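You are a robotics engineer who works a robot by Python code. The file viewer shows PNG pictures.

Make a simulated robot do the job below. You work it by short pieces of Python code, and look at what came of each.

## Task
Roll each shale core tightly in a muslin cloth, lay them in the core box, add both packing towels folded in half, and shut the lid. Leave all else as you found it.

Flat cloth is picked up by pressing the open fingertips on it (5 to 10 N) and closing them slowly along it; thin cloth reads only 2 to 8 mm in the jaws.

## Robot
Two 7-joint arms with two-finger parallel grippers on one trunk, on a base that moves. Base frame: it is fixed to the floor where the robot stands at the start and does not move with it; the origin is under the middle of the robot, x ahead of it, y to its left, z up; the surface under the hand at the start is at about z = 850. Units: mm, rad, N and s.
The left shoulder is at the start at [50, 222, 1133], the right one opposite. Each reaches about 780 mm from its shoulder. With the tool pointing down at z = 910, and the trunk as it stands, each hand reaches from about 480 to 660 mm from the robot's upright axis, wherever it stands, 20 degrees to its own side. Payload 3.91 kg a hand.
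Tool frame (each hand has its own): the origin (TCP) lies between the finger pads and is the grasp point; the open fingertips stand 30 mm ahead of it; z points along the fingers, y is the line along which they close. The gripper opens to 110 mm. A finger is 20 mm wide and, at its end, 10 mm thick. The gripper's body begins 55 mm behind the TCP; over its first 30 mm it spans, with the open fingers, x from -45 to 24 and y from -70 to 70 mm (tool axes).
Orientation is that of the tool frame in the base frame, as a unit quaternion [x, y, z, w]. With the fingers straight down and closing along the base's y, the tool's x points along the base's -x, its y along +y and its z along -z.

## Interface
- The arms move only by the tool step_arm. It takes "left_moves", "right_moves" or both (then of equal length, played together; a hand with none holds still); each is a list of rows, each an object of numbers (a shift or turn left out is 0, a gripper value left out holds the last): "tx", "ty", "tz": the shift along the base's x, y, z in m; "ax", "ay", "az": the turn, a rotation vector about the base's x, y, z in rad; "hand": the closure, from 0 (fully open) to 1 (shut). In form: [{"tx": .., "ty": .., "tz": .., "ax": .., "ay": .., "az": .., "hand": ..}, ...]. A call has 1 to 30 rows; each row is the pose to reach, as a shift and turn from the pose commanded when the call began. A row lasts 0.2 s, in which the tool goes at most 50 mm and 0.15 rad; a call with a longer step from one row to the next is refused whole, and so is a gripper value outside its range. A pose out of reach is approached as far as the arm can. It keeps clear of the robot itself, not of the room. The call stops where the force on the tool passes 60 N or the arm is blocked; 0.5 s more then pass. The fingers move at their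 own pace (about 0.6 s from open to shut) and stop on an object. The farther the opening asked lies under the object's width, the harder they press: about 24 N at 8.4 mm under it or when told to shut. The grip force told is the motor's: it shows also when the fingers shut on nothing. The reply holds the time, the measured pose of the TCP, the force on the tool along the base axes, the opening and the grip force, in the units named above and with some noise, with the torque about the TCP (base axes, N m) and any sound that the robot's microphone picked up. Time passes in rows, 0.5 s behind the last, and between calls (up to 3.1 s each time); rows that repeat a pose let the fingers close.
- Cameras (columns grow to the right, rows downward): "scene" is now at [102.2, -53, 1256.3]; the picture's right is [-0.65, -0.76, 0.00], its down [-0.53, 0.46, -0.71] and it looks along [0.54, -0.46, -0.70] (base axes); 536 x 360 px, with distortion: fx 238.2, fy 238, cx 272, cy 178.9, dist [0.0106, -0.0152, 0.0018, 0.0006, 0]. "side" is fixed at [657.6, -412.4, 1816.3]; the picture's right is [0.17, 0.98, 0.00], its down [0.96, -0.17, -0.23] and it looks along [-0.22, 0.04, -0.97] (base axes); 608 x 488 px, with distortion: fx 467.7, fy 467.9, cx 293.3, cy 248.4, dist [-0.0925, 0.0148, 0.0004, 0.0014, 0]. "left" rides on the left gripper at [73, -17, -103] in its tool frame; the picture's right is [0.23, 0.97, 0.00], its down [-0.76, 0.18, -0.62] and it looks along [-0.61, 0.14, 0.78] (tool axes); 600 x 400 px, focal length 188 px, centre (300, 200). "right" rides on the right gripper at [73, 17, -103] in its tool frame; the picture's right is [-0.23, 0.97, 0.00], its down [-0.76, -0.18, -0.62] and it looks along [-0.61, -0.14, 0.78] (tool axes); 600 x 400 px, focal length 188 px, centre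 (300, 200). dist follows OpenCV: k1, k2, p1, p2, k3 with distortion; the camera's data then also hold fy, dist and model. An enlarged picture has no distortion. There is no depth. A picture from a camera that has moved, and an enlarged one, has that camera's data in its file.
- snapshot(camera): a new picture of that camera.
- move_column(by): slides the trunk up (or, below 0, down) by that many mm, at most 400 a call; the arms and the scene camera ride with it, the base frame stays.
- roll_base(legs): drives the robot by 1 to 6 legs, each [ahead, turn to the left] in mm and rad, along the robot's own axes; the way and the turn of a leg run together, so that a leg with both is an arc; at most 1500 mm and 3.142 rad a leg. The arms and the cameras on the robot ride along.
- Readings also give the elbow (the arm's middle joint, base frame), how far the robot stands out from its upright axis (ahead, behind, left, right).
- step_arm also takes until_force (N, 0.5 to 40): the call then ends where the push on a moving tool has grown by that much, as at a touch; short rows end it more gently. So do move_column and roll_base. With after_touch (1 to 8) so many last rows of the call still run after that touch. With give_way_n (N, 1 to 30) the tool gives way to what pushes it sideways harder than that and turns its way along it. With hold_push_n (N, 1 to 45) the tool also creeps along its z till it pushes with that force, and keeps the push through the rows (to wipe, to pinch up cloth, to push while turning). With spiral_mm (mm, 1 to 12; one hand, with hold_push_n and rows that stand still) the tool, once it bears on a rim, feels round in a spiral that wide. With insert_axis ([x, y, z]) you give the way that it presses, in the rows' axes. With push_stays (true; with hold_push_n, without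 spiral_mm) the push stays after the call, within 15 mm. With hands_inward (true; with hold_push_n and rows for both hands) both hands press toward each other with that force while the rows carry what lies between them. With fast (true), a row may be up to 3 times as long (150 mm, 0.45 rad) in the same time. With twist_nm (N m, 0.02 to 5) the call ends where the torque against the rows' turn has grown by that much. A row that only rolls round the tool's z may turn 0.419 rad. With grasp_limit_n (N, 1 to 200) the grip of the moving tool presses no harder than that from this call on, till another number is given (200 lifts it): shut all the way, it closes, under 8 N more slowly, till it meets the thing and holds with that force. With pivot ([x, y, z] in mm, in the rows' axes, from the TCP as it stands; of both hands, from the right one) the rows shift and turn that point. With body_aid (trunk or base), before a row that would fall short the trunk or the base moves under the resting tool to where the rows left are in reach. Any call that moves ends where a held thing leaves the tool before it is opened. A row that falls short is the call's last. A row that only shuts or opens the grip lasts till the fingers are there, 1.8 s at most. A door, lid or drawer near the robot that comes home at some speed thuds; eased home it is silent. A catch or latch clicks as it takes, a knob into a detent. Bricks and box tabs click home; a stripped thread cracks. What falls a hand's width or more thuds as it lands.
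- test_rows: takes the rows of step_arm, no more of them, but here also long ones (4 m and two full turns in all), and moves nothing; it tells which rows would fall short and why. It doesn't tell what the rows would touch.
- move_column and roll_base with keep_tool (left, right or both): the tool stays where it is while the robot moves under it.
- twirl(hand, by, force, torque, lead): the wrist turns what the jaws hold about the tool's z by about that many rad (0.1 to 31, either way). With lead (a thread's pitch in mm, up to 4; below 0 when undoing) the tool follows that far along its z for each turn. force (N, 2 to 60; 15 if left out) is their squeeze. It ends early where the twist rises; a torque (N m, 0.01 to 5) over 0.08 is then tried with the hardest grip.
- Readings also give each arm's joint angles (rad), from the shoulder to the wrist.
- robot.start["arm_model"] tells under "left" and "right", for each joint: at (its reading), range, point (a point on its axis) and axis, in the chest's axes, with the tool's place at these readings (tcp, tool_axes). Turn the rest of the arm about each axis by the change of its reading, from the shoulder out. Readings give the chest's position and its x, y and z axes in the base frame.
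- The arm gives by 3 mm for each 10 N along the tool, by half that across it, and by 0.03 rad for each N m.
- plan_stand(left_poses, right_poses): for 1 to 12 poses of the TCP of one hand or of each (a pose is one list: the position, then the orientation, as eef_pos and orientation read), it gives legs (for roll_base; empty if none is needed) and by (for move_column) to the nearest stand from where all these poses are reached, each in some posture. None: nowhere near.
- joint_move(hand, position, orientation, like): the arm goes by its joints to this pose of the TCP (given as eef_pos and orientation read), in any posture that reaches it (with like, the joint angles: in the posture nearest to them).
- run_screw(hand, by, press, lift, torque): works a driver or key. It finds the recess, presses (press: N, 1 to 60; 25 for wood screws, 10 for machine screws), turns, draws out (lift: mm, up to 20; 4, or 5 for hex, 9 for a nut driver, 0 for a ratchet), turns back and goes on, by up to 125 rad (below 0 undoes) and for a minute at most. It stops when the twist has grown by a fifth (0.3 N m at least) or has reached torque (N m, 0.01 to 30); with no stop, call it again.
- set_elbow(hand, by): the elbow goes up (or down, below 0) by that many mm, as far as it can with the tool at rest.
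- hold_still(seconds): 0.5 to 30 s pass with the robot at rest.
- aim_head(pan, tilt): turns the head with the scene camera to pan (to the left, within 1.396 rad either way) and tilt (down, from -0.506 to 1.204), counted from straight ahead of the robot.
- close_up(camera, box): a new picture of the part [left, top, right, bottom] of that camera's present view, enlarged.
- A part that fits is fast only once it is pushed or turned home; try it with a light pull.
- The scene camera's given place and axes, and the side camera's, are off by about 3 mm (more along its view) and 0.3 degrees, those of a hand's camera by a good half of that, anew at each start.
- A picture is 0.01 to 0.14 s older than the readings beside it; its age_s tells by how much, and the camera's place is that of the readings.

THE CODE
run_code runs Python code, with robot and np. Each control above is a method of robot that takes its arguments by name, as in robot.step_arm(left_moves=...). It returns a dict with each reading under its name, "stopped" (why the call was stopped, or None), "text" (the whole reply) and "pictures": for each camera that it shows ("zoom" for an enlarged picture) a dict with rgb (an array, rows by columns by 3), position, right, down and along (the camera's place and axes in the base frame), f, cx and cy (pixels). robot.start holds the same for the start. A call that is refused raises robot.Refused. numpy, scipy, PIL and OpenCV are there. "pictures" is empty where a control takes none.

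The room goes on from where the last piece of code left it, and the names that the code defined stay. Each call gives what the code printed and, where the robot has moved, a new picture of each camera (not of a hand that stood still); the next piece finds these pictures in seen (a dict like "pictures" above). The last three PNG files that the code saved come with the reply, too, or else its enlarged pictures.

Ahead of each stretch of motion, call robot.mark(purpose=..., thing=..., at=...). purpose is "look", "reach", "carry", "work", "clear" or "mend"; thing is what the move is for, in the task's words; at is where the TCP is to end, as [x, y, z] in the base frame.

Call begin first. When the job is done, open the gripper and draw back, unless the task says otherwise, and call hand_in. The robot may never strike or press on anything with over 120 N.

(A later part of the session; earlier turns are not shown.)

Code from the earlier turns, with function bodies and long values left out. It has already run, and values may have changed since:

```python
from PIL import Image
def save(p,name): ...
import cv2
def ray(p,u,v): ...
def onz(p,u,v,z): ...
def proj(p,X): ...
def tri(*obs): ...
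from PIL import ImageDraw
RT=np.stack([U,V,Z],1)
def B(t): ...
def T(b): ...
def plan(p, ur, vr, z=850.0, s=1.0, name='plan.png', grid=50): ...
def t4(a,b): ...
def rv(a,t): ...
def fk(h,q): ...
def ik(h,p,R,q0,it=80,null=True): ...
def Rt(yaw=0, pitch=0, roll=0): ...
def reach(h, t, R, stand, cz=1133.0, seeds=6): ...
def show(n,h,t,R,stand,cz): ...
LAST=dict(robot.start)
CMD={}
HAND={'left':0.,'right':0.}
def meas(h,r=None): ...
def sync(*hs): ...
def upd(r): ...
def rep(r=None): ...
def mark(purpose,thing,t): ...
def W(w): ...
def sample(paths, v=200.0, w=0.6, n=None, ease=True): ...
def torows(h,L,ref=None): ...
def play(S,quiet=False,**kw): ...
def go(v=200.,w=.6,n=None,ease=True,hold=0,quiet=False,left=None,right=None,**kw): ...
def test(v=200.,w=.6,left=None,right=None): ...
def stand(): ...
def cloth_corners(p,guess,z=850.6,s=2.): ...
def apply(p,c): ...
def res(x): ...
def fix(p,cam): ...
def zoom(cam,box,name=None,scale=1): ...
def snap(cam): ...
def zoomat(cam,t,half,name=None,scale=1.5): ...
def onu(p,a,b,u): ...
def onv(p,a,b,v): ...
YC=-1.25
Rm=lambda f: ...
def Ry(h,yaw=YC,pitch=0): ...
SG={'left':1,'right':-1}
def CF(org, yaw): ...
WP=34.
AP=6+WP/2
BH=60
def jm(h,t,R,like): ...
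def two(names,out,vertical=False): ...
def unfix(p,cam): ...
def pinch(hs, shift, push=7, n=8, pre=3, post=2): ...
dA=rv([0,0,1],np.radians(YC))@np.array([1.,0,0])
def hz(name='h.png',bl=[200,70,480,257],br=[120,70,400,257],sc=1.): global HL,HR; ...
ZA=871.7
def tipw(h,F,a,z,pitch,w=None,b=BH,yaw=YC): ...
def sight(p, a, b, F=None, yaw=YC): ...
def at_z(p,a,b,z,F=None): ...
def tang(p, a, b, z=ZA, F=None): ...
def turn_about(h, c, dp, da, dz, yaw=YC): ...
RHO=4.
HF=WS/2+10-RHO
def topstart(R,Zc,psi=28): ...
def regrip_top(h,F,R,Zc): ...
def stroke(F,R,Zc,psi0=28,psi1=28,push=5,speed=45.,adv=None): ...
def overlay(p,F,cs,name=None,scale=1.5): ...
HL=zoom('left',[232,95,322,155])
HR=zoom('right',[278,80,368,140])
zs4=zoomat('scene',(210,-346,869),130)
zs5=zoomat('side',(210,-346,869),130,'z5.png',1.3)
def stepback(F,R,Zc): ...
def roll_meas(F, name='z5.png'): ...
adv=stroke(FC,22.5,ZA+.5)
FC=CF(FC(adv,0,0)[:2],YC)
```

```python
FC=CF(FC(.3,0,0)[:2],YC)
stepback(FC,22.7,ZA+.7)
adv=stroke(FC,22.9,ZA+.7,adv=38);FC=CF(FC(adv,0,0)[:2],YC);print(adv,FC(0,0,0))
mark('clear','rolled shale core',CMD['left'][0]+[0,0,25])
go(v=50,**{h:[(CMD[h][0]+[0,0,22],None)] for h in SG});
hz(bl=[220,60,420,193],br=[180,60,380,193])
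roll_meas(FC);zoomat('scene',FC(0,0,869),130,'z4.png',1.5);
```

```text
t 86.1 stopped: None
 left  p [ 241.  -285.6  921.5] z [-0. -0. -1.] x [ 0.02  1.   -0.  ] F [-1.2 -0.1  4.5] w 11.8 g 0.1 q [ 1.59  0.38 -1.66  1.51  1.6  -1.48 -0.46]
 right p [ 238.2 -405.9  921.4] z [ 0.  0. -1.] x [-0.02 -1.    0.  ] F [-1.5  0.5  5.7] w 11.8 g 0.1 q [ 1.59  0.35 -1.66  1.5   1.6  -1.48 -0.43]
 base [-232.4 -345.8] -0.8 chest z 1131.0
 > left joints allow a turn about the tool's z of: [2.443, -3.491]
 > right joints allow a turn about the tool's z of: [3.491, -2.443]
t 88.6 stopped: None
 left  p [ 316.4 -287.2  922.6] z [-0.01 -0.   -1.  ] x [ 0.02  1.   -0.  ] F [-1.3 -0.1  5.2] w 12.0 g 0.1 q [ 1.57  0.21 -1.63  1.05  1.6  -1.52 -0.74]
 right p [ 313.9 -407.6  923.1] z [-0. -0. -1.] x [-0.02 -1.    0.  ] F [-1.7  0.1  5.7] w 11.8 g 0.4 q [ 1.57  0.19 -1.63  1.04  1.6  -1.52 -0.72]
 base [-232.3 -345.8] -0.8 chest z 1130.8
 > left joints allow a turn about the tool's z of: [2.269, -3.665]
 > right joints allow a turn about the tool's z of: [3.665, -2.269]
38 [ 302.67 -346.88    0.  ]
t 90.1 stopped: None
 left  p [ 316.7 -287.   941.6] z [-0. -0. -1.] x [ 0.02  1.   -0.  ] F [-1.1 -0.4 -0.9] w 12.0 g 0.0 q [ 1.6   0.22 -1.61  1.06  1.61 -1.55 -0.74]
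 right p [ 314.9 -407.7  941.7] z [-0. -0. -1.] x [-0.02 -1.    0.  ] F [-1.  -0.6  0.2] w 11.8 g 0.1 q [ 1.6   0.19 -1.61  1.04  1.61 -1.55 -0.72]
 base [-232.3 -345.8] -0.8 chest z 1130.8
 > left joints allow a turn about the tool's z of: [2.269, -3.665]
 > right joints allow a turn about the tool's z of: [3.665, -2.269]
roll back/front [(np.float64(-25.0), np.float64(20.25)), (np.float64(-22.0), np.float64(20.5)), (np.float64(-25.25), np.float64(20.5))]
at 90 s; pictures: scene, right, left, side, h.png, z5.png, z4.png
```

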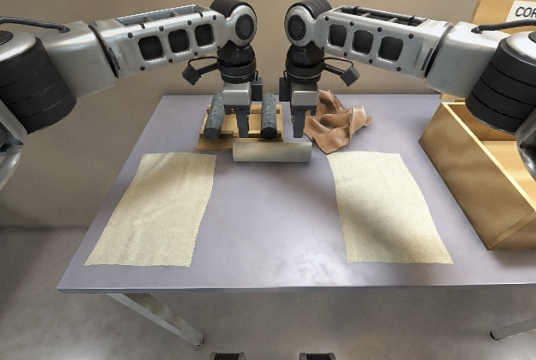

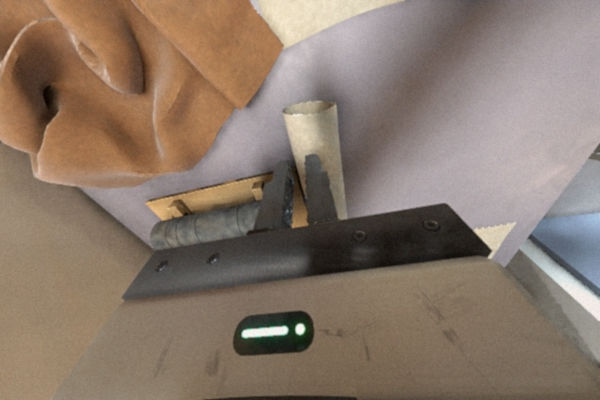

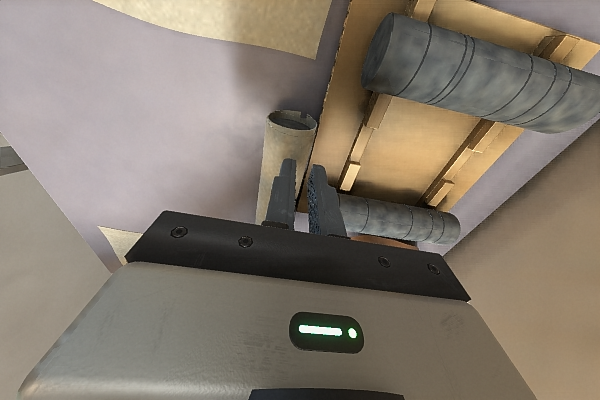

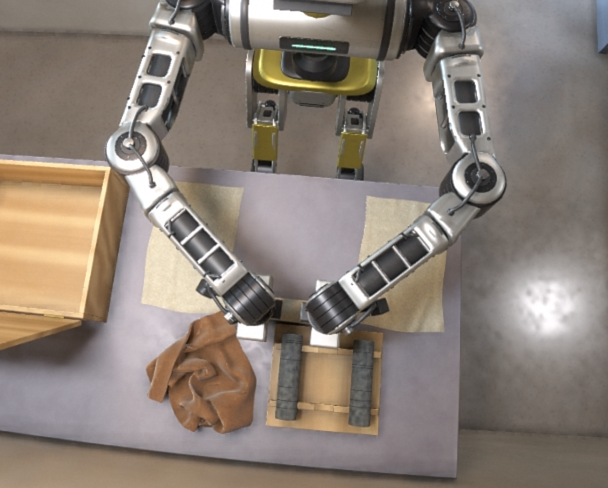

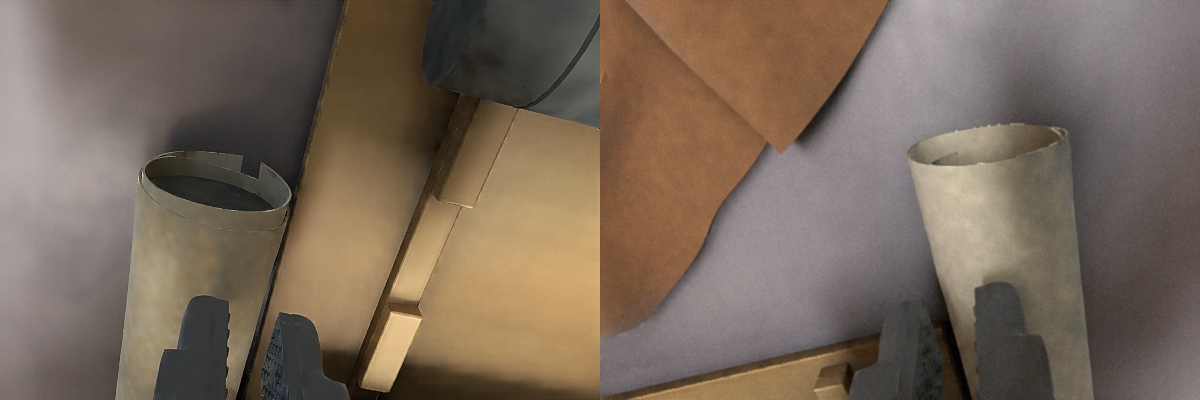

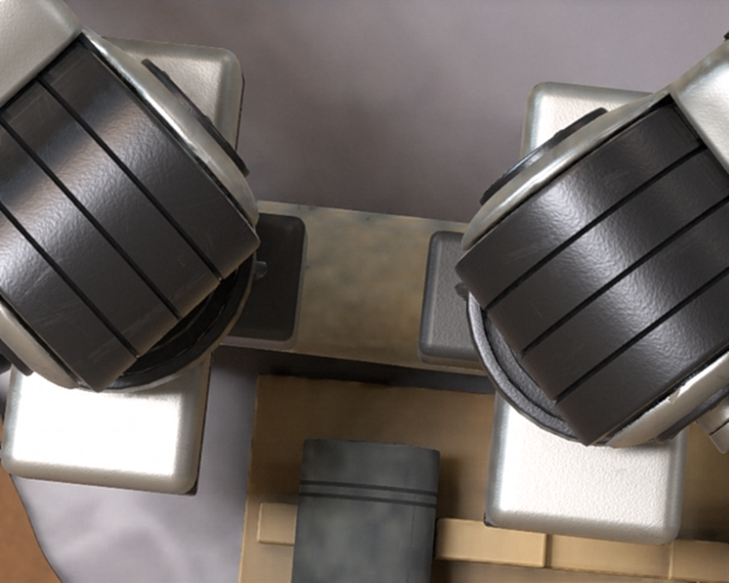

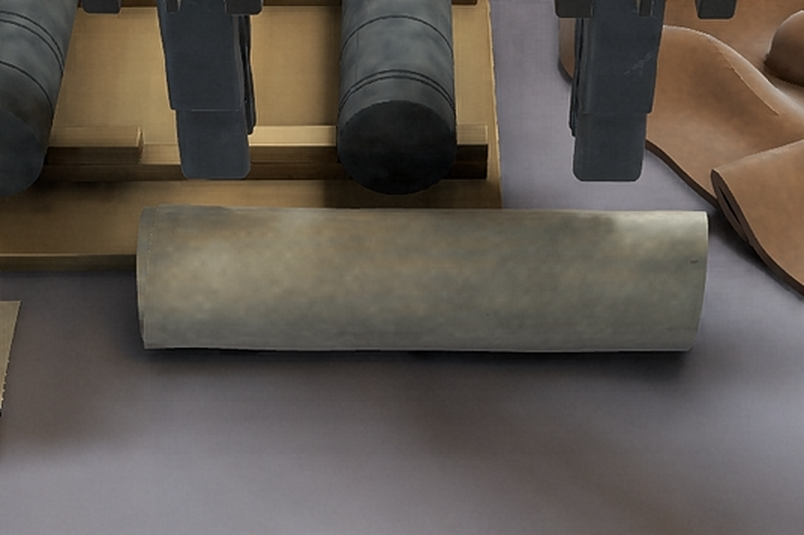

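```python
ROLLS={'B':FC(-2.3,0,872.5)}
def play(S,quiet=False,**kw):
    hs=list(S);N=len(S[hs[0]]);nc=int(np.ceil(N/30));per=int(np.ceil(N/nc))
    for i in range(0,N,per):
        args={}
        for h in hs:
            L=S[h][i:i+per];rows=torows(h,L)
            if all(g is None or abs(g-HAND[h])<1e-6 for _,_,g in L):
                for x in rows: x.pop('hand',None)
            args[h+'_moves']=rows
        r=upd(robot.step_arm(**args,**kw))
        for h in hs:
            L=S[h][i:i+per];CMD[h]=(np.array(L[-1][0],float),L[-1][1])
            if L[-1][2] is not None: HAND[h]=L[-1][2]
            pm,Rm_=meas(h);F=RT.T@np.array(r[h+'_ft_force']);z=Rm_[:,2]
            if r['stopped'] or 'give_way_n' in kw: CMD[h]=(pm-.3*(F@z)*z,Rm_)
            elif 'hold_push_n' in kw: CMD[h]=(CMD[h][0]+z*((pm-CMD[h][0])@z-.3*(F@z)),CMD[h][1])
        if r['stopped']: break
    if not quiet or r['stopped']: rep(r)
    return r
sync()
S=(-232.3+24.7,-345.8+3.6,17)
for h,sg in SG.items():
    show('pinchA',h,(62,-118.5+60*sg,880),Ry(h),S,1131)
    show('flapA',h,(194,-119+60*sg,914),Ry(h,YC,-35),S,1131)
    show('endA',h,(316,-122+60*sg,922),Ry(h),S,1131)
show('coreR','right',(421,-341.6,899),Rt(0,28),S,1131)
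```

```text
pinchA        left   e   0 0.00 m0.30 q [ 1.41  0.98 -1.62  2.21  1.39 -1.48 -0.64] elbow [231. 458. -30.]
flapA         left   e   0 0.00 m0.10 q [ 1.59  0.27 -1.87  0.99  1.98 -1.91 -1.18] elbow [342. 284.   1.]
endA          left   e   0 0.00 m0.46 q [ 1.53  0.25 -1.55  0.91  1.53 -1.55 -1.23] elbow [343. 276. -12.]
pinchA        right  e   0 0.00 m0.39 q [ 1.6  -0.01 -1.8   1.78 -1.59  1.34 -2.6 ] elbow [ 347. -200.    4.]
flapA         right  e   0 0.00 m0.31 q [ 1.64 -0.01 -1.98  0.95 -0.69  1.53  2.69] elbow [ 347. -201.   14.]
endA          right  e   0 0.00 m0.24 q [ 1.62  0.01 -1.77  0.89 -1.41  1.45  2.76] elbow [ 348. -206.   12.]
coreR         right  e   0 0.00 m0.79 q [ 1.56  0.53 -1.77  1.39 -2.02  1.2  -1.85] elbow [ 316. -357.   -6.]
at 90 s; pictures: none, as the robot has not moved
```

```python
def before(t,R,S):
    # pose to take now so that after the base reaches stand S the hand is at (t,R)
    s=stand();Rq=rv([0,0,1],np.radians(s[2]-S[2]));return np.array([s[0],s[1],0])+Rq@(np.array(t,float)-[S[0],S[1],0]),Rq@R
SA=(-207.6,-342.2,17)
Rg=Rt(0,28);cL=np.array([429,-201.3,883.3]);pg=cL+Rg[:,2]*(12-30)
pw,Rw=before((60,-235,945),Ry('right'),SA)
mark('reach','shale core',pg)
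PL=[((335,-250,968),Rt(-62,6),28),(pg-Rg[:,2]*78+[0,0,4],Rt(-8,24),54),(pg-Rg[:,2]*45,Rg,56)]
PR=[((240,-405,955),Ry('right',-5),34),(pw+[15,-8,2],Rw,34),(pw,Rw,34)]
test(left=PL,right=PR)
go(left=PL,right=PR);
p=snap('left');im=Image.fromarray(p['rgb']).resize((1200,800),Image.LANCZOS);d=ImageDraw.Draw(im)
for vv in(-201.3,-341.6):
    a=np.linspace(0,2*np.pi,40);pts=proj(p,[B((349,vv+20.6*np.cos(x),883.3+20.6*np.sin(x))) for x in a])*2+.5
    d.line([tuple(x) for x in pts],fill=(255,0,0))
im.save('o.png')
```

```text
16 rows: every row is in reach
t 93.9 stopped: None
 left  p [ 399.9 -201.8  938.3] z [ 0.46  0.   -0.89] x [-0.89  0.   -0.46] F [-2.6 -1.1  0.6] w 54.9 g 0.1 q [ 1.56  0.46 -1.63  1.23  1.22 -1.17  0.87]
 right p [  54.6 -325.8  945.3] z [ 0.  0. -1.] x [-0.32 -0.95 -0.01] F [-0.5  0.5  0.2] w 32.2 g 0.0 q [ 1.63  0.2  -1.61  2.04  1.61 -1.51  0.59]
 base [-232.3 -345.8] -0.8 chest z 1132.4
 > left joints allow a turn about the tool's z of: [3.84, -2.269]
 > right joints allow a turn about the tool's z of: [2.443, -3.491]
at 94 s; pictures: scene, right, left, side, o.png
```

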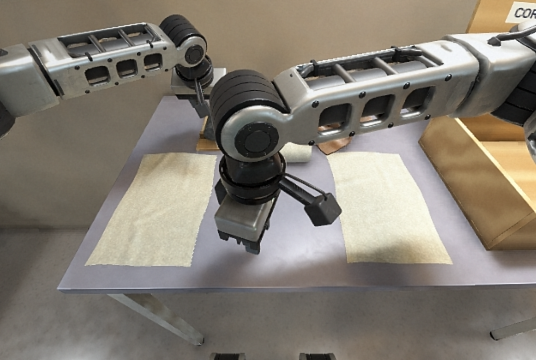

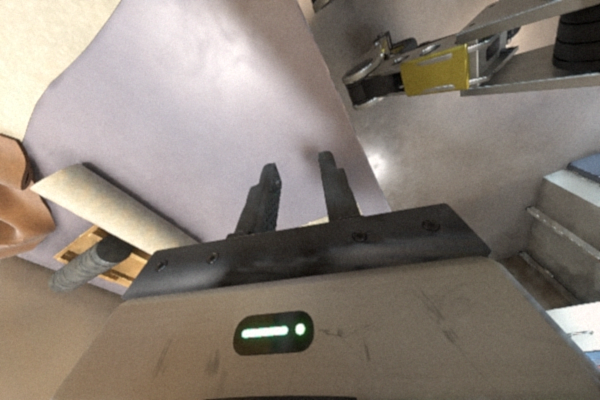

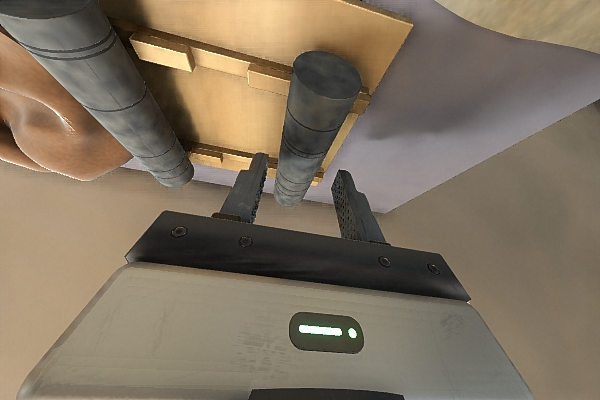

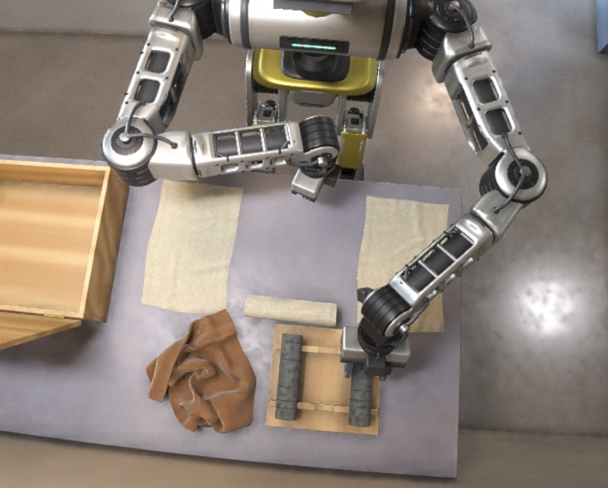

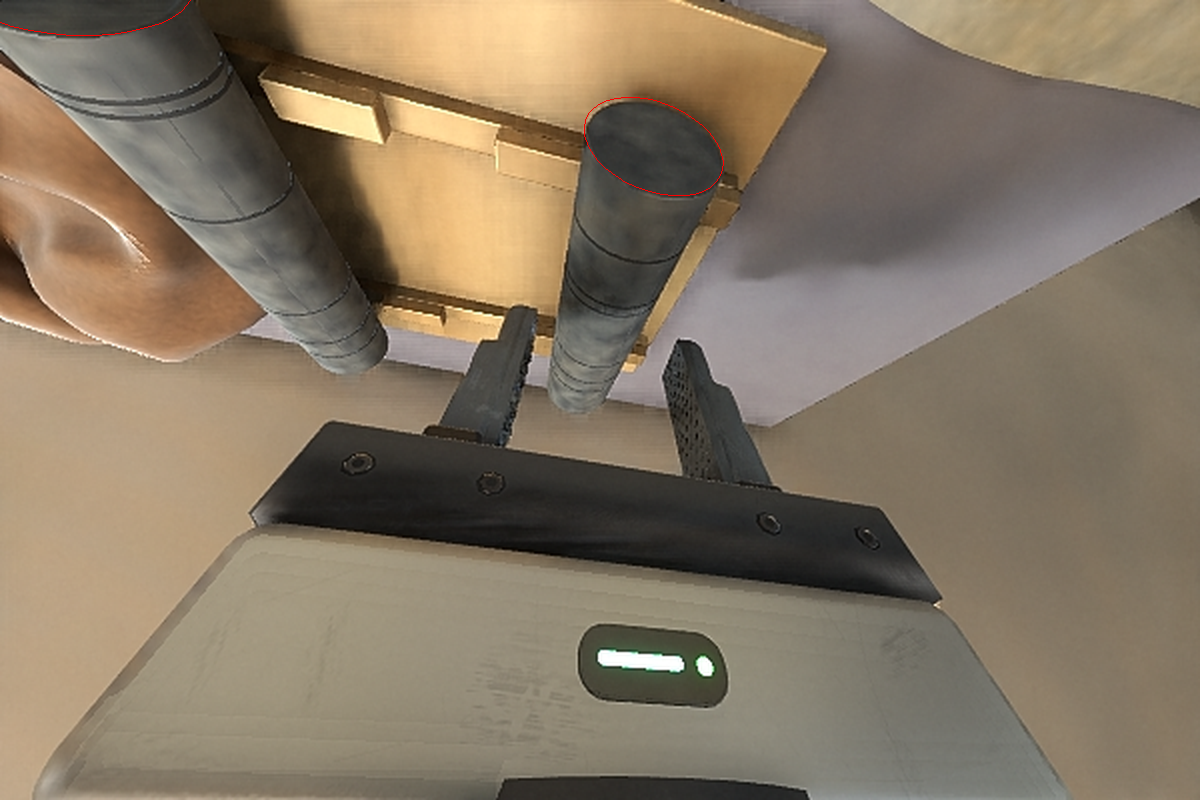

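```python
def resync(*hs):
    for h in hs or SG:
        pm,Rm_=meas(h);F=RT.T@np.array(r_last_force(h));z=Rm_[:,2]
        CMD[h]=(pm-(.3*(F@z)*z if np.linalg.norm(F)>3.5 else 0),Rm_)
def r_last_force(h): return LAST[h+'_ft_force']
def drive(legs,**kw):
    r=upd(robot.roll_base(legs=[[float(a),float(b)] for a,b in legs],**kw));resync();rep(r);return r
go(left=[(pg,Rg,56)],v=120,quiet=True);
go(left=[(None,None,30)],n=2,hold=1,ease=False,quiet=True);
assert 38<LAST['left_gripper_width']<44,LAST['left_gripper_width']
NA=np.array([38.5,-117.3])
Rp=rv([0,0,1],np.radians(-90+YC))@Rg
cA=np.array([NA[0]+121.5,NA[1]-4.3,869.]);pp=cA+Rp[:,2]*(12-30)
mark('carry','shale core onto the muslin cloth',pp)
pb,Rb=before(pp+[0,0,30],Rp,SA)
Rm=lambda f: rv([0,0,1],np.radians((-90+YC-17.8)*f))@Rg
go(left=[(pg+[-3,0,32],Rg),(pg+[-30,4,60],Rm(.08)),(.5*(pg+pb)+[-20,25,50],Rm(.6)),(pb,Rb)],v=[120,200,200,200]);
drive([[25,np.radians(17-stand()[2])]])
go(left=[(pp+[0,0,8],Rp)],v=80);
zb=zoomat('side',(160,-121,869),130);plan(zb,(20,330),(-240,0),z=851,s=3,name='p2.png',grid=20);
```

```text
t 100.7 stopped: None
 left  p [ 188.3 -240.3  914. ] z [-0.16 -0.44 -0.88] x [ 0.29  0.84 -0.47] F [-1.8  1.4 -4.8] w 41.2 g 24.2 q [ 1.4   0.79 -1.5   1.76  1.85 -1.26 -1.  ]
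 right p [  54.9 -325.8  945.2] z [ 0.  0. -1.] x [-0.32 -0.95 -0.01] F [-1.6 -0.   0.5] w 32.2 g 0.1 q [ 1.64  0.2  -1.61  2.04  1.62 -1.51  0.59]
 base [-232.3 -345.8] -0.8 chest z 1129.9
 > left joints allow a turn about the tool's z of: [1.92, -4.538]
t 102.2 stopped: None
 left  p [ 160.6 -112.2  914.5] z [-0.01 -0.47 -0.88] x [ 0.01  0.88 -0.47] F [-2.7 -0.4 -5.5] w 41.2 g 23.7 q [ 1.4   0.79 -1.5   1.76  1.85 -1.26 -0.99]
 right p [  59.5 -233.5  945.2] z [ 0.    0.01 -1.  ] x [-0.02 -1.   -0.01] F [-1.5 -0.7  0.7] w 32.2 g 0.0 q [ 1.64  0.19 -1.61  2.03  1.62 -1.51  0.59]
 base [-213.  -341.7] 17.5 chest z 1129.9
t 103.3 stopped: None
 left  p [ 160.3 -113.7  891.5] z [-0.01 -0.47 -0.88] x [ 0.01  0.88 -0.47] F [-1.8 -0.3 -3.8] w 41.2 g 24.0 q [ 1.35  0.78 -1.51  1.74  1.82 -1.23 -1.01]
 right p [  59.5 -233.2  945.1] z [ 0.    0.01 -1.  ] x [-0.02 -1.   -0.01] F [-1.5 -0.6  0.6] w 32.2 g 0.0 q [ 1.64  0.19 -1.61  2.04  1.62 -1.51  0.59]
 base [-213.  -341.7] 17.5 chest z 1129.9
 > left joints allow a turn about the tool's z of: [1.92, -4.538]
at 103 s; pictures: scene, right, left, side, p2.png
```

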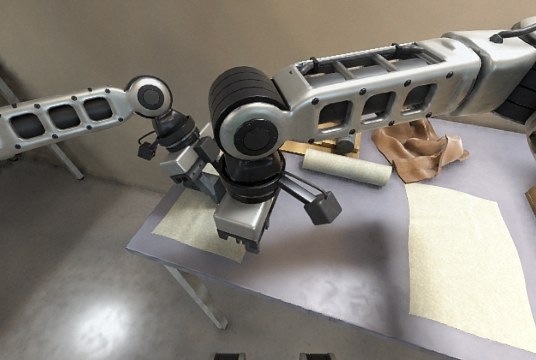

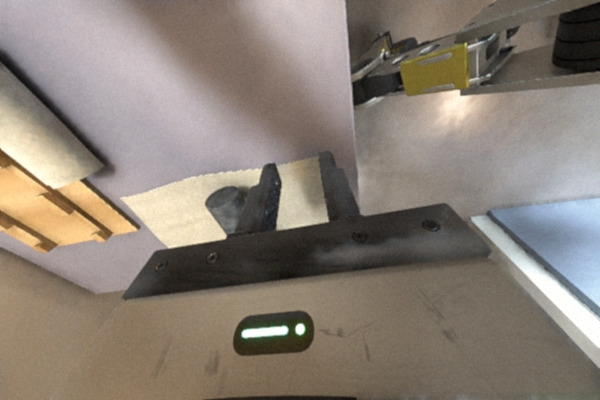

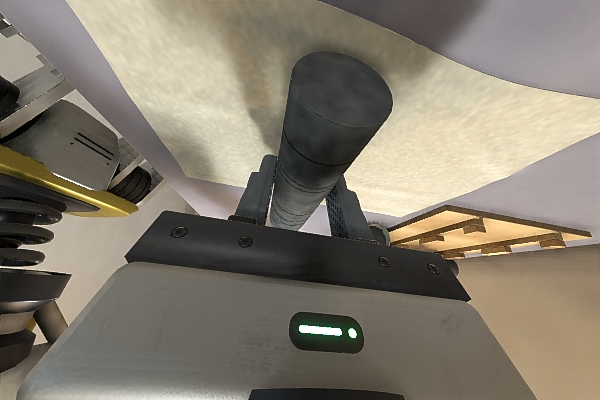

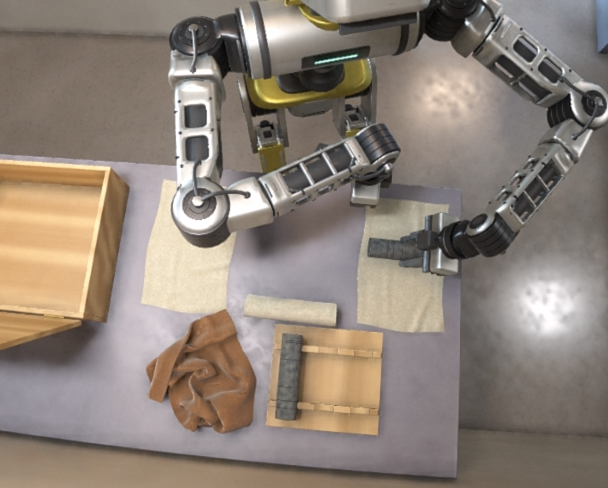

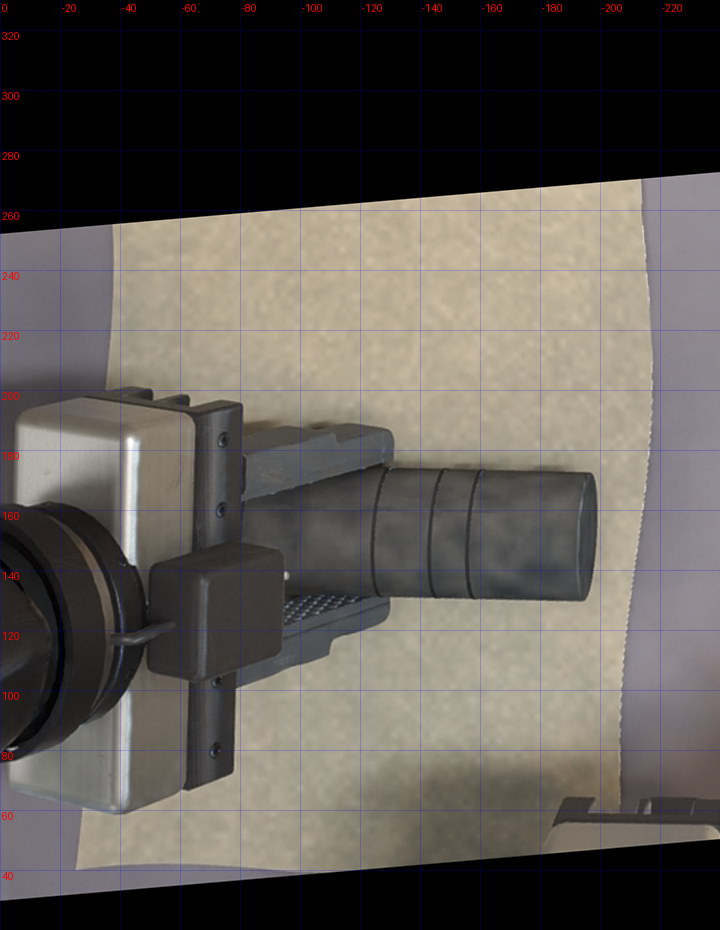

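```python
def setdown_and_approach(h,pp,Rp,N):
    o='right' if h=='left' else 'left';sg=SG[h]
    go(**{h:[(pp+[0,0,-2],Rp)]},n=4,hold=1);
    Fz=LAST[h+'_ft_force'][2];assert -2.8<Fz<6,Fz
    mark('clear','shale core',pp+[0,0,50])
    go(**{h:[(None,None,56)]},n=2,hold=1,ease=False,quiet=True);
    FE=CF((N[0]+2.1,N[1]-1.3),YC)
    mark('reach','near edge of the muslin cloth',FE(AP,0,880))
    P={h:[(pp-Rp[:,2]*22+[0,0,28],Rp,56),(pp+[-45,35*sg,58],rv([0,0,1],np.radians(YC))@Rt(-90*sg,0,-12*sg),46),(FE(AP,BH*sg,912),Ry(h),WP),(FE(AP,BH*sg,888),Ry(h),WP)],
       o:[(None,None),(FE(AP,-(BH+35)*sg,935),Ry(o),WP),(FE(AP,-BH*sg,908),Ry(o),WP),(FE(AP,-BH*sg,888),Ry(o),WP)]}
    go(v=[150,150,150,80],**P);return FE
pp=pp+[0,-2,0]
FE=setdown_and_approach('left',pp,Rp,NA)
def edgeview(N):
    pl=zoom('left',[200,40,470,220]);pr=zoom('right',[130,40,400,220]);v=int(round(N[1]/10)*10)
    two([plan(pl,(10,200),(v-10,v+110),z=851,s=4.5,name=None,grid=10),plan(pr,(10,200),(v-110,v+10),z=851,s=4.5,name=None,grid=10)],'p1.png')
    zb=zoomat('side',(160,v,869),130);plan(zb,(100,220),(v-110,v+110),z=871.7,s=4,name='p2.png',grid=20);
edgeview(NA)
```

```text
t 104.3 stopped: None
 left  p [ 160.7 -115.5  883.1] z [-0.01 -0.47 -0.88] x [ 0.02  0.88 -0.47] F [-1.1  0.  -1.1] w 41.2 g 23.5 q [ 1.34  0.77 -1.52  1.74  1.8  -1.21 -1.01]
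 right p [  59.3 -233.3  945.2] z [ 0.    0.01 -1.  ] x [-0.02 -1.   -0.01] F [-1.4 -0.6  0.7] w 32.2 g 0.1 q [ 1.64  0.19 -1.61  2.04  1.62 -1.51  0.59]
 base [-213.  -341.7] 17.5 chest z 1130.0
 > left joints allow a turn about the tool's z of: [1.92, -4.538]
t 107.9 stopped: None
 left  p [ 64.8 -59.6 886.9] z [-0. -0. -1.] x [ 0.02  1.   -0.  ] F [-2.1 -1.   0.2] w 33.9 g 0.1 q [ 1.49  0.96 -1.67  2.19  1.44 -1.46 -0.64]
 right p [  62.3 -179.2  888.1] z [ 0. -0. -1.] x [-0.02 -1.    0.  ] F [-2.  -1.   0.3] w 32.2 g 0.1 q [ 1.54  0.02 -1.71  1.79  1.51 -1.45  0.53]
 base [-213.  -341.7] 17.5 chest z 1128.4
 > left joints allow a turn about the tool's z of: [2.269, -3.665]
 > right joints allow a turn about the tool's z of: [2.443, -3.491]
at 108 s; pictures: scene, right, left, side, p1.png, p2.png
```

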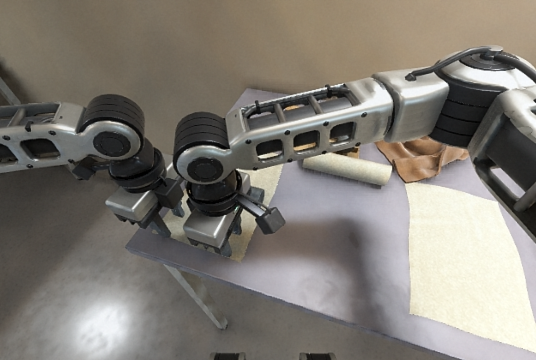

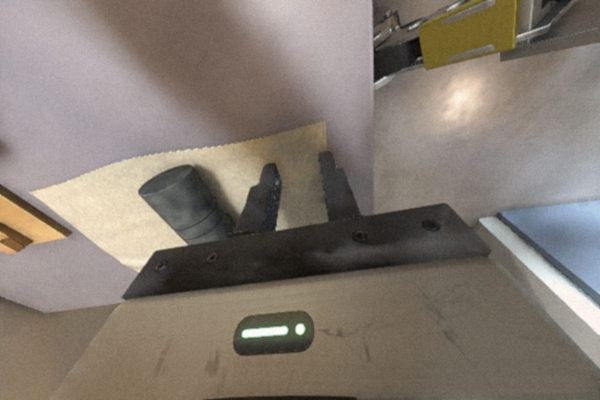

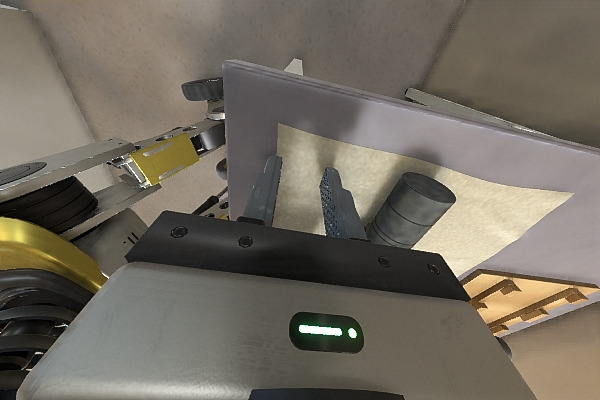

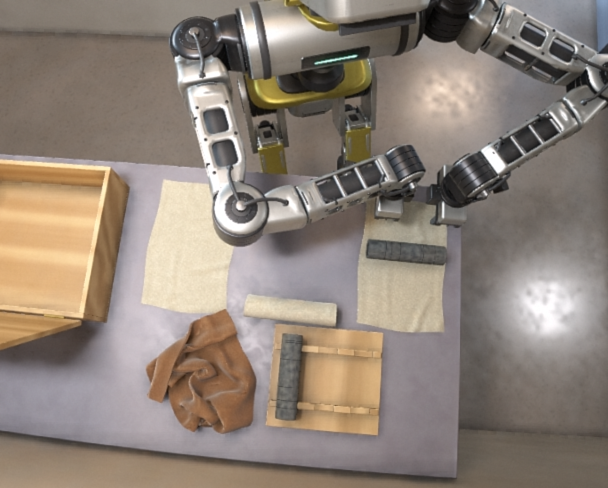

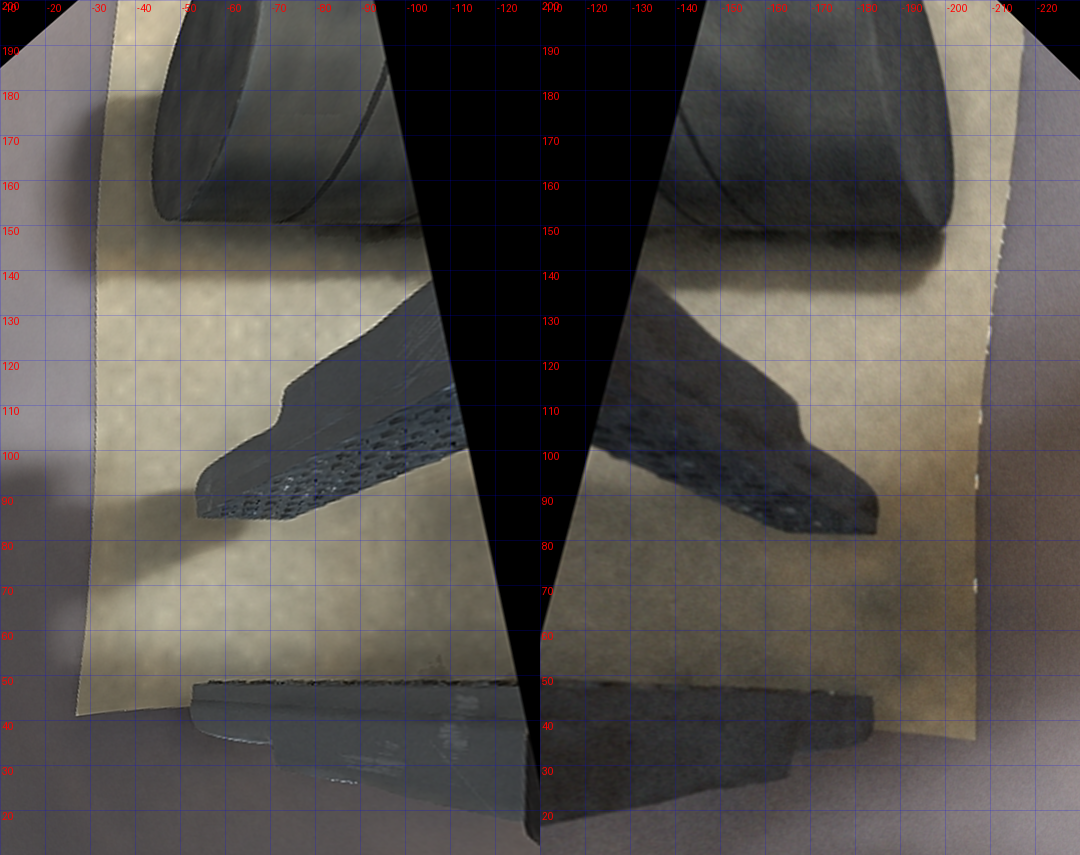

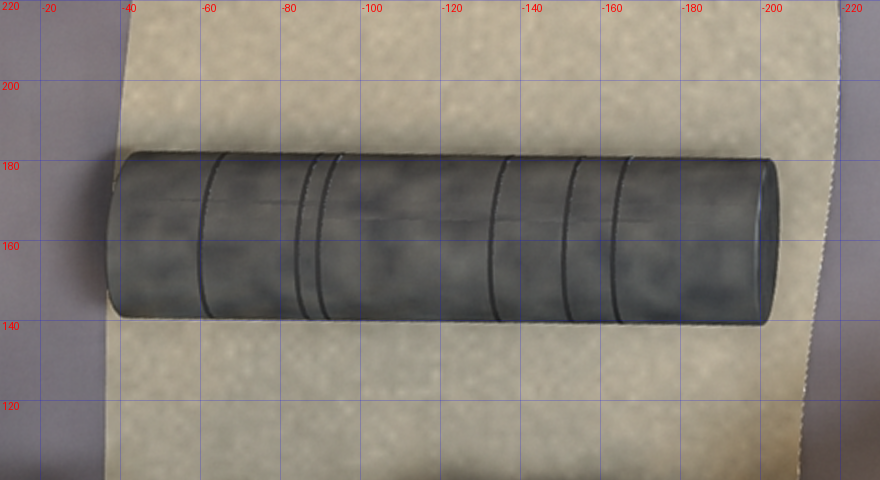

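```python
def edge_pinch(FE):
    resync()
    mark('work','pinch up the edge of the muslin cloth',FE(AP+15,0,880))
    go(n=3,quiet=True,**{h:[(FE(AP,BH*SG[h],880.3),Ry(h))] for h in SG})
    pinch(['left','right'],{'left':dA*14,'right':dA*14},pre=2,post=1)
    hz(bl=[220,100,400,220],br=[200,100,380,220])
edge_pinch(FE)
```

```text
t 111.6 stopped: None
 left  p [ 78.2 -59.9 880.8] z [ 0.    0.01 -1.  ] x [0.02 1.   0.01] F [-3.1 -0.9  6.3] w 7.0 g 15.5 q [ 1.47  0.92 -1.67  2.14  1.42 -1.46 -0.66]
 right p [  74.7 -178.8  880.9] z [-0.  0. -1.] x [-0.02 -1.   -0.  ] F [-2.5  1.9  6.5] w 7.3 g 14.2 q [ 1.52  0.04 -1.71  1.76  1.5  -1.44  0.48]
 base [-213.  -341.7] 17.5 chest z 1128.4
 > left joints allow a turn about the tool's z of: [2.269, -3.665]
 > right joints allow a turn about the tool's z of: [2.618, -3.491]
at 112 s; pictures: scene, right, left, side, h.png
```

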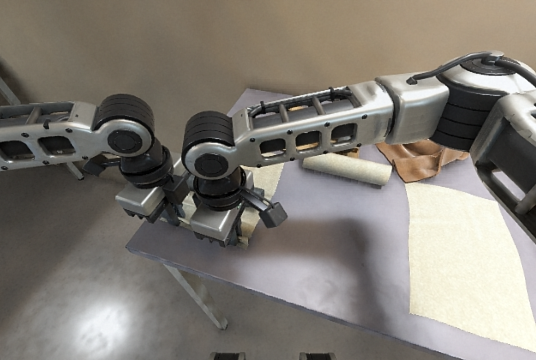

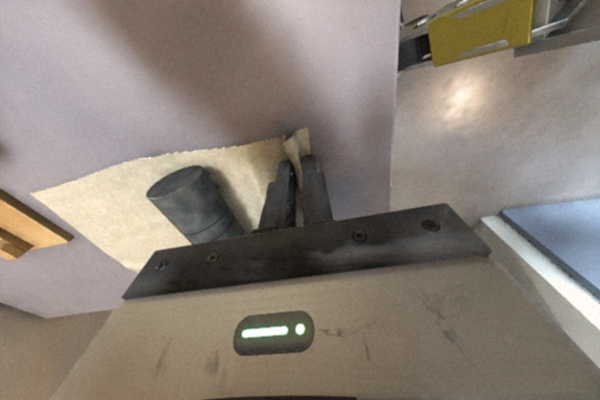

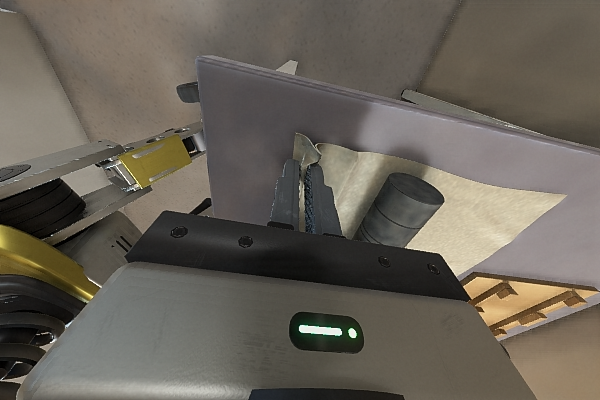

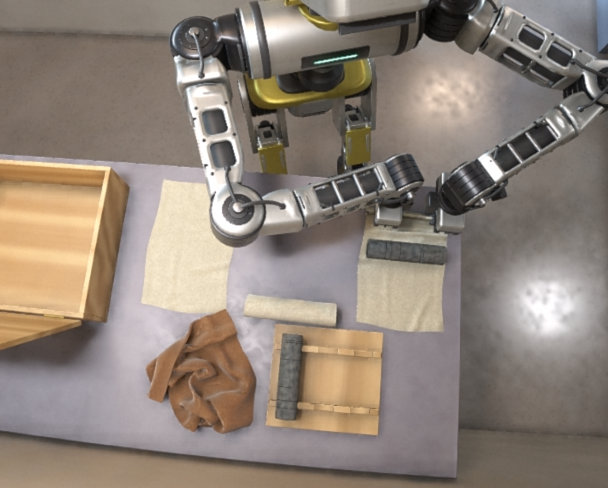

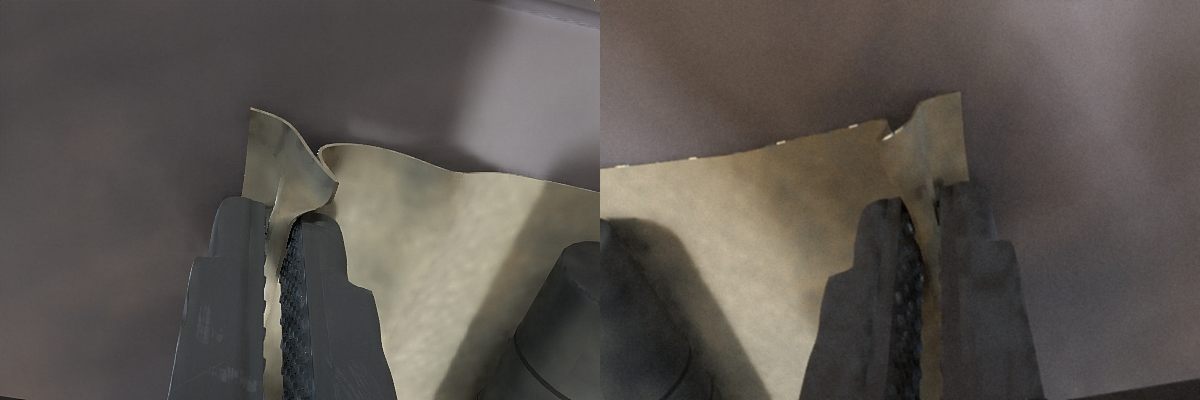

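```python
def flap(FC):
    arc=[(-76,-10,0),(-54,23,-8),(-21,39,-18),(4,32,-28),(18,18.3,-35)]
    P={h:[tipw(h,FC,a,ZA+z,p) for a,z,p in arc] for h in SG}
    r=test(**P);assert 'every row' in r['text']
    mark('work','roll the shale core in the muslin cloth',P['left'][-1][0])
    r=go(v=[50,80,80,60,40],**P);assert not r['stopped']
    arc=[(26,14.2,-35,24),(37,25.7,-30,24),(30,39,-15,36)]
    go(v=[25,40,60],**{h:[tipw(h,FC,a,ZA+z,p,w) for a,z,p,w in arc] for h in SG});
    hz(bl=[200,40,440,200],br=[160,40,400,200])
    zoomat('scene',FC(0,0,869),130,'z4.png',1.5);roll_meas(FC)
FC=CF((159.3,-119.5),YC)
flap(FC)
```

```text
8 rows: every row is in reach
t 115.0 stopped: None
 left  p [195.4 -60.8 913.8] z [-0.57  0.02 -0.82] x [0.03 1.   0.  ] F [-1.6 -0.5 -0.5] w 6.7 g 14.7 q [ 1.6   0.25 -1.88  0.97  1.98 -1.9  -1.2 ]
 right p [ 192.2 -179.9  913.8] z [-0.58  0.02 -0.82] x [-0.02 -1.   -0.  ] F [-2.6  0.2  0.3] w 7.0 g 13.4 q [ 1.4   0.04 -1.49  0.96  1.98 -1.73 -0.3 ]
 base [-213.  -341.7] 17.5 chest z 1130.1
 > left joints allow a turn about the tool's z of: [1.745, -4.363]
 > right joints allow a turn about the tool's z of: [3.491, -2.618]
t 117.1 stopped: None
 left  p [197.9 -60.5 939.2] z [-0.25  0.01 -0.97] x [0.02 1.   0.  ] F [-0.5 -0.1  0.1] w 37.0 g 0.0 q [ 1.72  0.47 -1.84  1.38  1.88 -1.62 -1.02]
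 right p [ 195.1 -180.6  938.7] z [-0.26  0.01 -0.97] x [-0.02 -1.   -0.  ] F [-1.2 -0.5  0.4] w 36.7 g 0.2 q [ 1.53  0.12 -1.53  1.28  1.78 -1.61 -0.08]
 base [-213.  -341.7] 17.5 chest z 1129.9
 > left joints allow a turn about the tool's z of: [1.92, -4.189]
 > right joints allow a turn about the tool's z of: [3.142, -2.793]
roll back/front [(np.float64(-12.75), np.float64(14.5)), (np.float64(-41.75), np.float64(15.25)), (np.float64(-18.0), np.float64(16.25))]
at 118 s; pictures: scene, right, left, side, h.png, z4.png, z5.png
```

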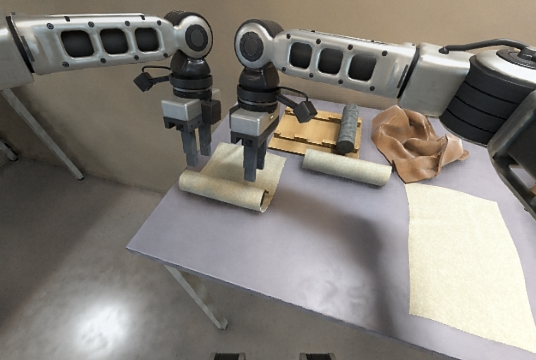

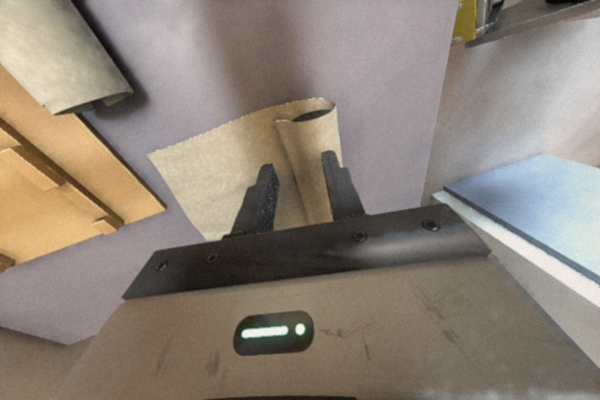

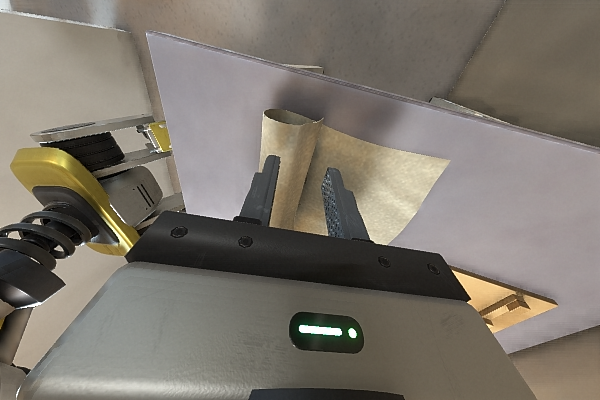

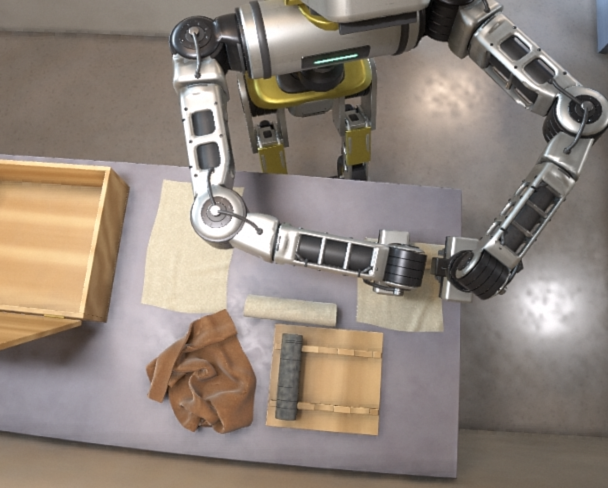

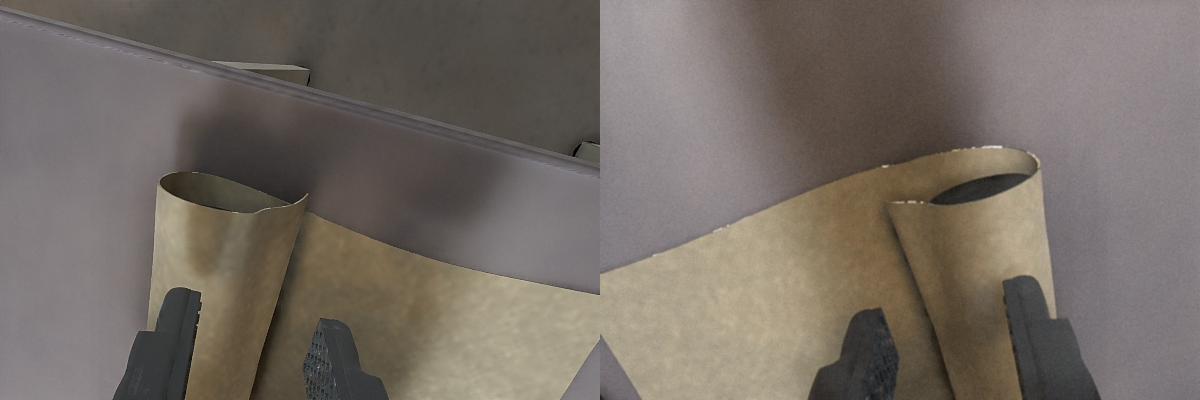

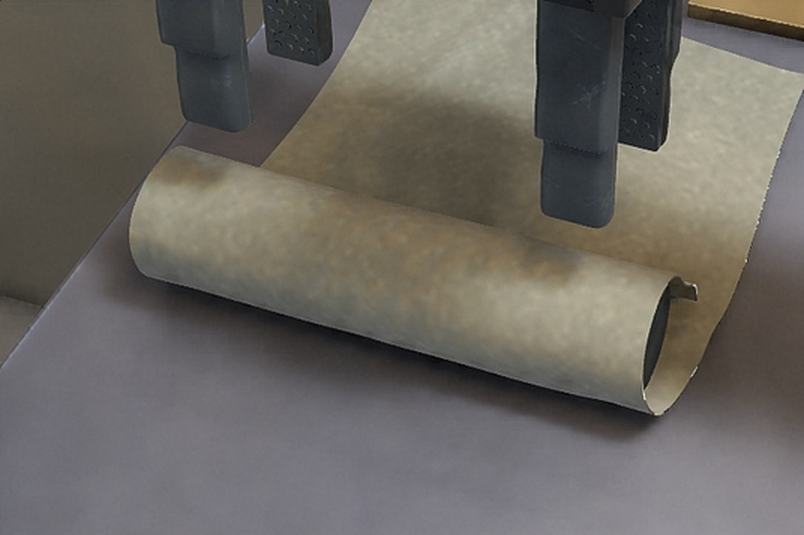

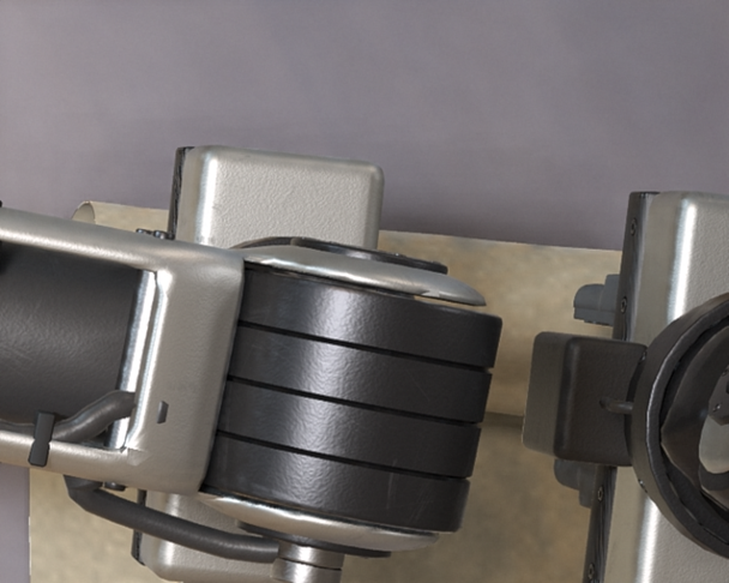

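```python
print('left back',tang(HL,153,280),'front',tang(HL,281,290),at_z(HL,281,290,860));print('right back',tang(HR,445,270),'front',tang(HR,318,290),at_z(HR,318,290,860))
def tuck(FC,ac=3.8):
    resync()
    arc=[(ac+10,33,-6,58),(ac+4.5,20,0,67),(ac+4,-7.5,0,67)]
    go(v=[70,70,60],quiet=True,**{h:[tipw(h,FC,a,ZA+z,p,w) for a,z,p,w in arc] for h in SG});
    arc=[(ac+.5,-7.5,0,48),(ac,-7.5,0,39)]
    go(n=5,ease=False,hold=1,**{h:[tipw(h,FC,a,ZA+z,p,w) for a,z,p,w in arc] for h in SG});
    assert all(42<LAST[h+'_gripper_width']<46 for h in SG)
    c=FC(ac,0,ZA)
    go(w=.4,v=40,hold=1,**{h:[turn_about(h,c,*x) for x in[(6,0,2),(16,1,3),(27,2.5,3),(33,4,1.5)]] for h in SG});
    hz(bl=[220,90,400,210],br=[200,90,380,210])
    zoomat('scene',FC(0,0,869),130,'z4.png',1.5)
    cc=np.mean([meas(h)[0]+22.4*meas(h)[1][:,2] for h in SG],0);print('core',cc);return CF(cc[:2],YC)
FC=tuck(FC)
```

```text
left back (-18.8, array([ 0.93, -0.36])) front (32.3, array([ 1.  , -0.09])) [ 31.4  53.9 860. ]
right back (-18.4, array([ 0.93, -0.36])) front (32.3, array([ 1.  , -0.08])) [ 31.4 -50.  860. ]
t 121.0 stopped: None
 left  p [165.1 -59.8 893.5] z [-0.01 -0.   -1.  ] x [ 0.02  1.   -0.  ] F [-0.4  1.5  0.2] w 43.1 g 10.9 q [ 1.7   0.68 -1.89  1.78  1.62 -1.32 -0.82]
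 right p [ 162.4 -179.   894.3] z [-0. -0. -1.] x [-0.02 -1.    0.  ] F [ 0.2 -2.6  0.3] w 43.1 g 11.2 q [ 1.54  0.11 -1.68  1.55  1.54 -1.46  0.2 ]
 base [-213.  -341.7] 17.5 chest z 1130.4
 > left joints allow a turn about the tool's z of: [2.094, -3.84]
 > right joints allow a turn about the tool's z of: [2.793, -3.142]
t 123.4 stopped: None
 left  p [181.8 -59.9 892.8] z [-0.55  0.01 -0.83] x [0.02 1.   0.  ] F [-4.2  0.8  0.8] w 43.1 g 10.8 q [ 1.59  0.3  -1.91  1.07  1.98 -1.82 -1.15]
 right p [ 178.7 -179.1  893.3] z [-0.54  0.01 -0.84] x [-0.02 -1.   -0.  ] F [-1.3 -0.5  4.4] w 43.1 g 12.0 q [ 1.37  0.07 -1.5   1.05  1.92 -1.66 -0.25]
 base [-213.  -341.7] 17.5 chest z 1130.8
 > left joints allow a turn about the tool's z of: [1.92, -4.363]
 > right joints allow a turn about the tool's z of: [3.491, -2.793]
core [ 168.01 -119.2   874.3 ]
at 123 s; pictures: scene, right, left, side, h.png, z4.png
```

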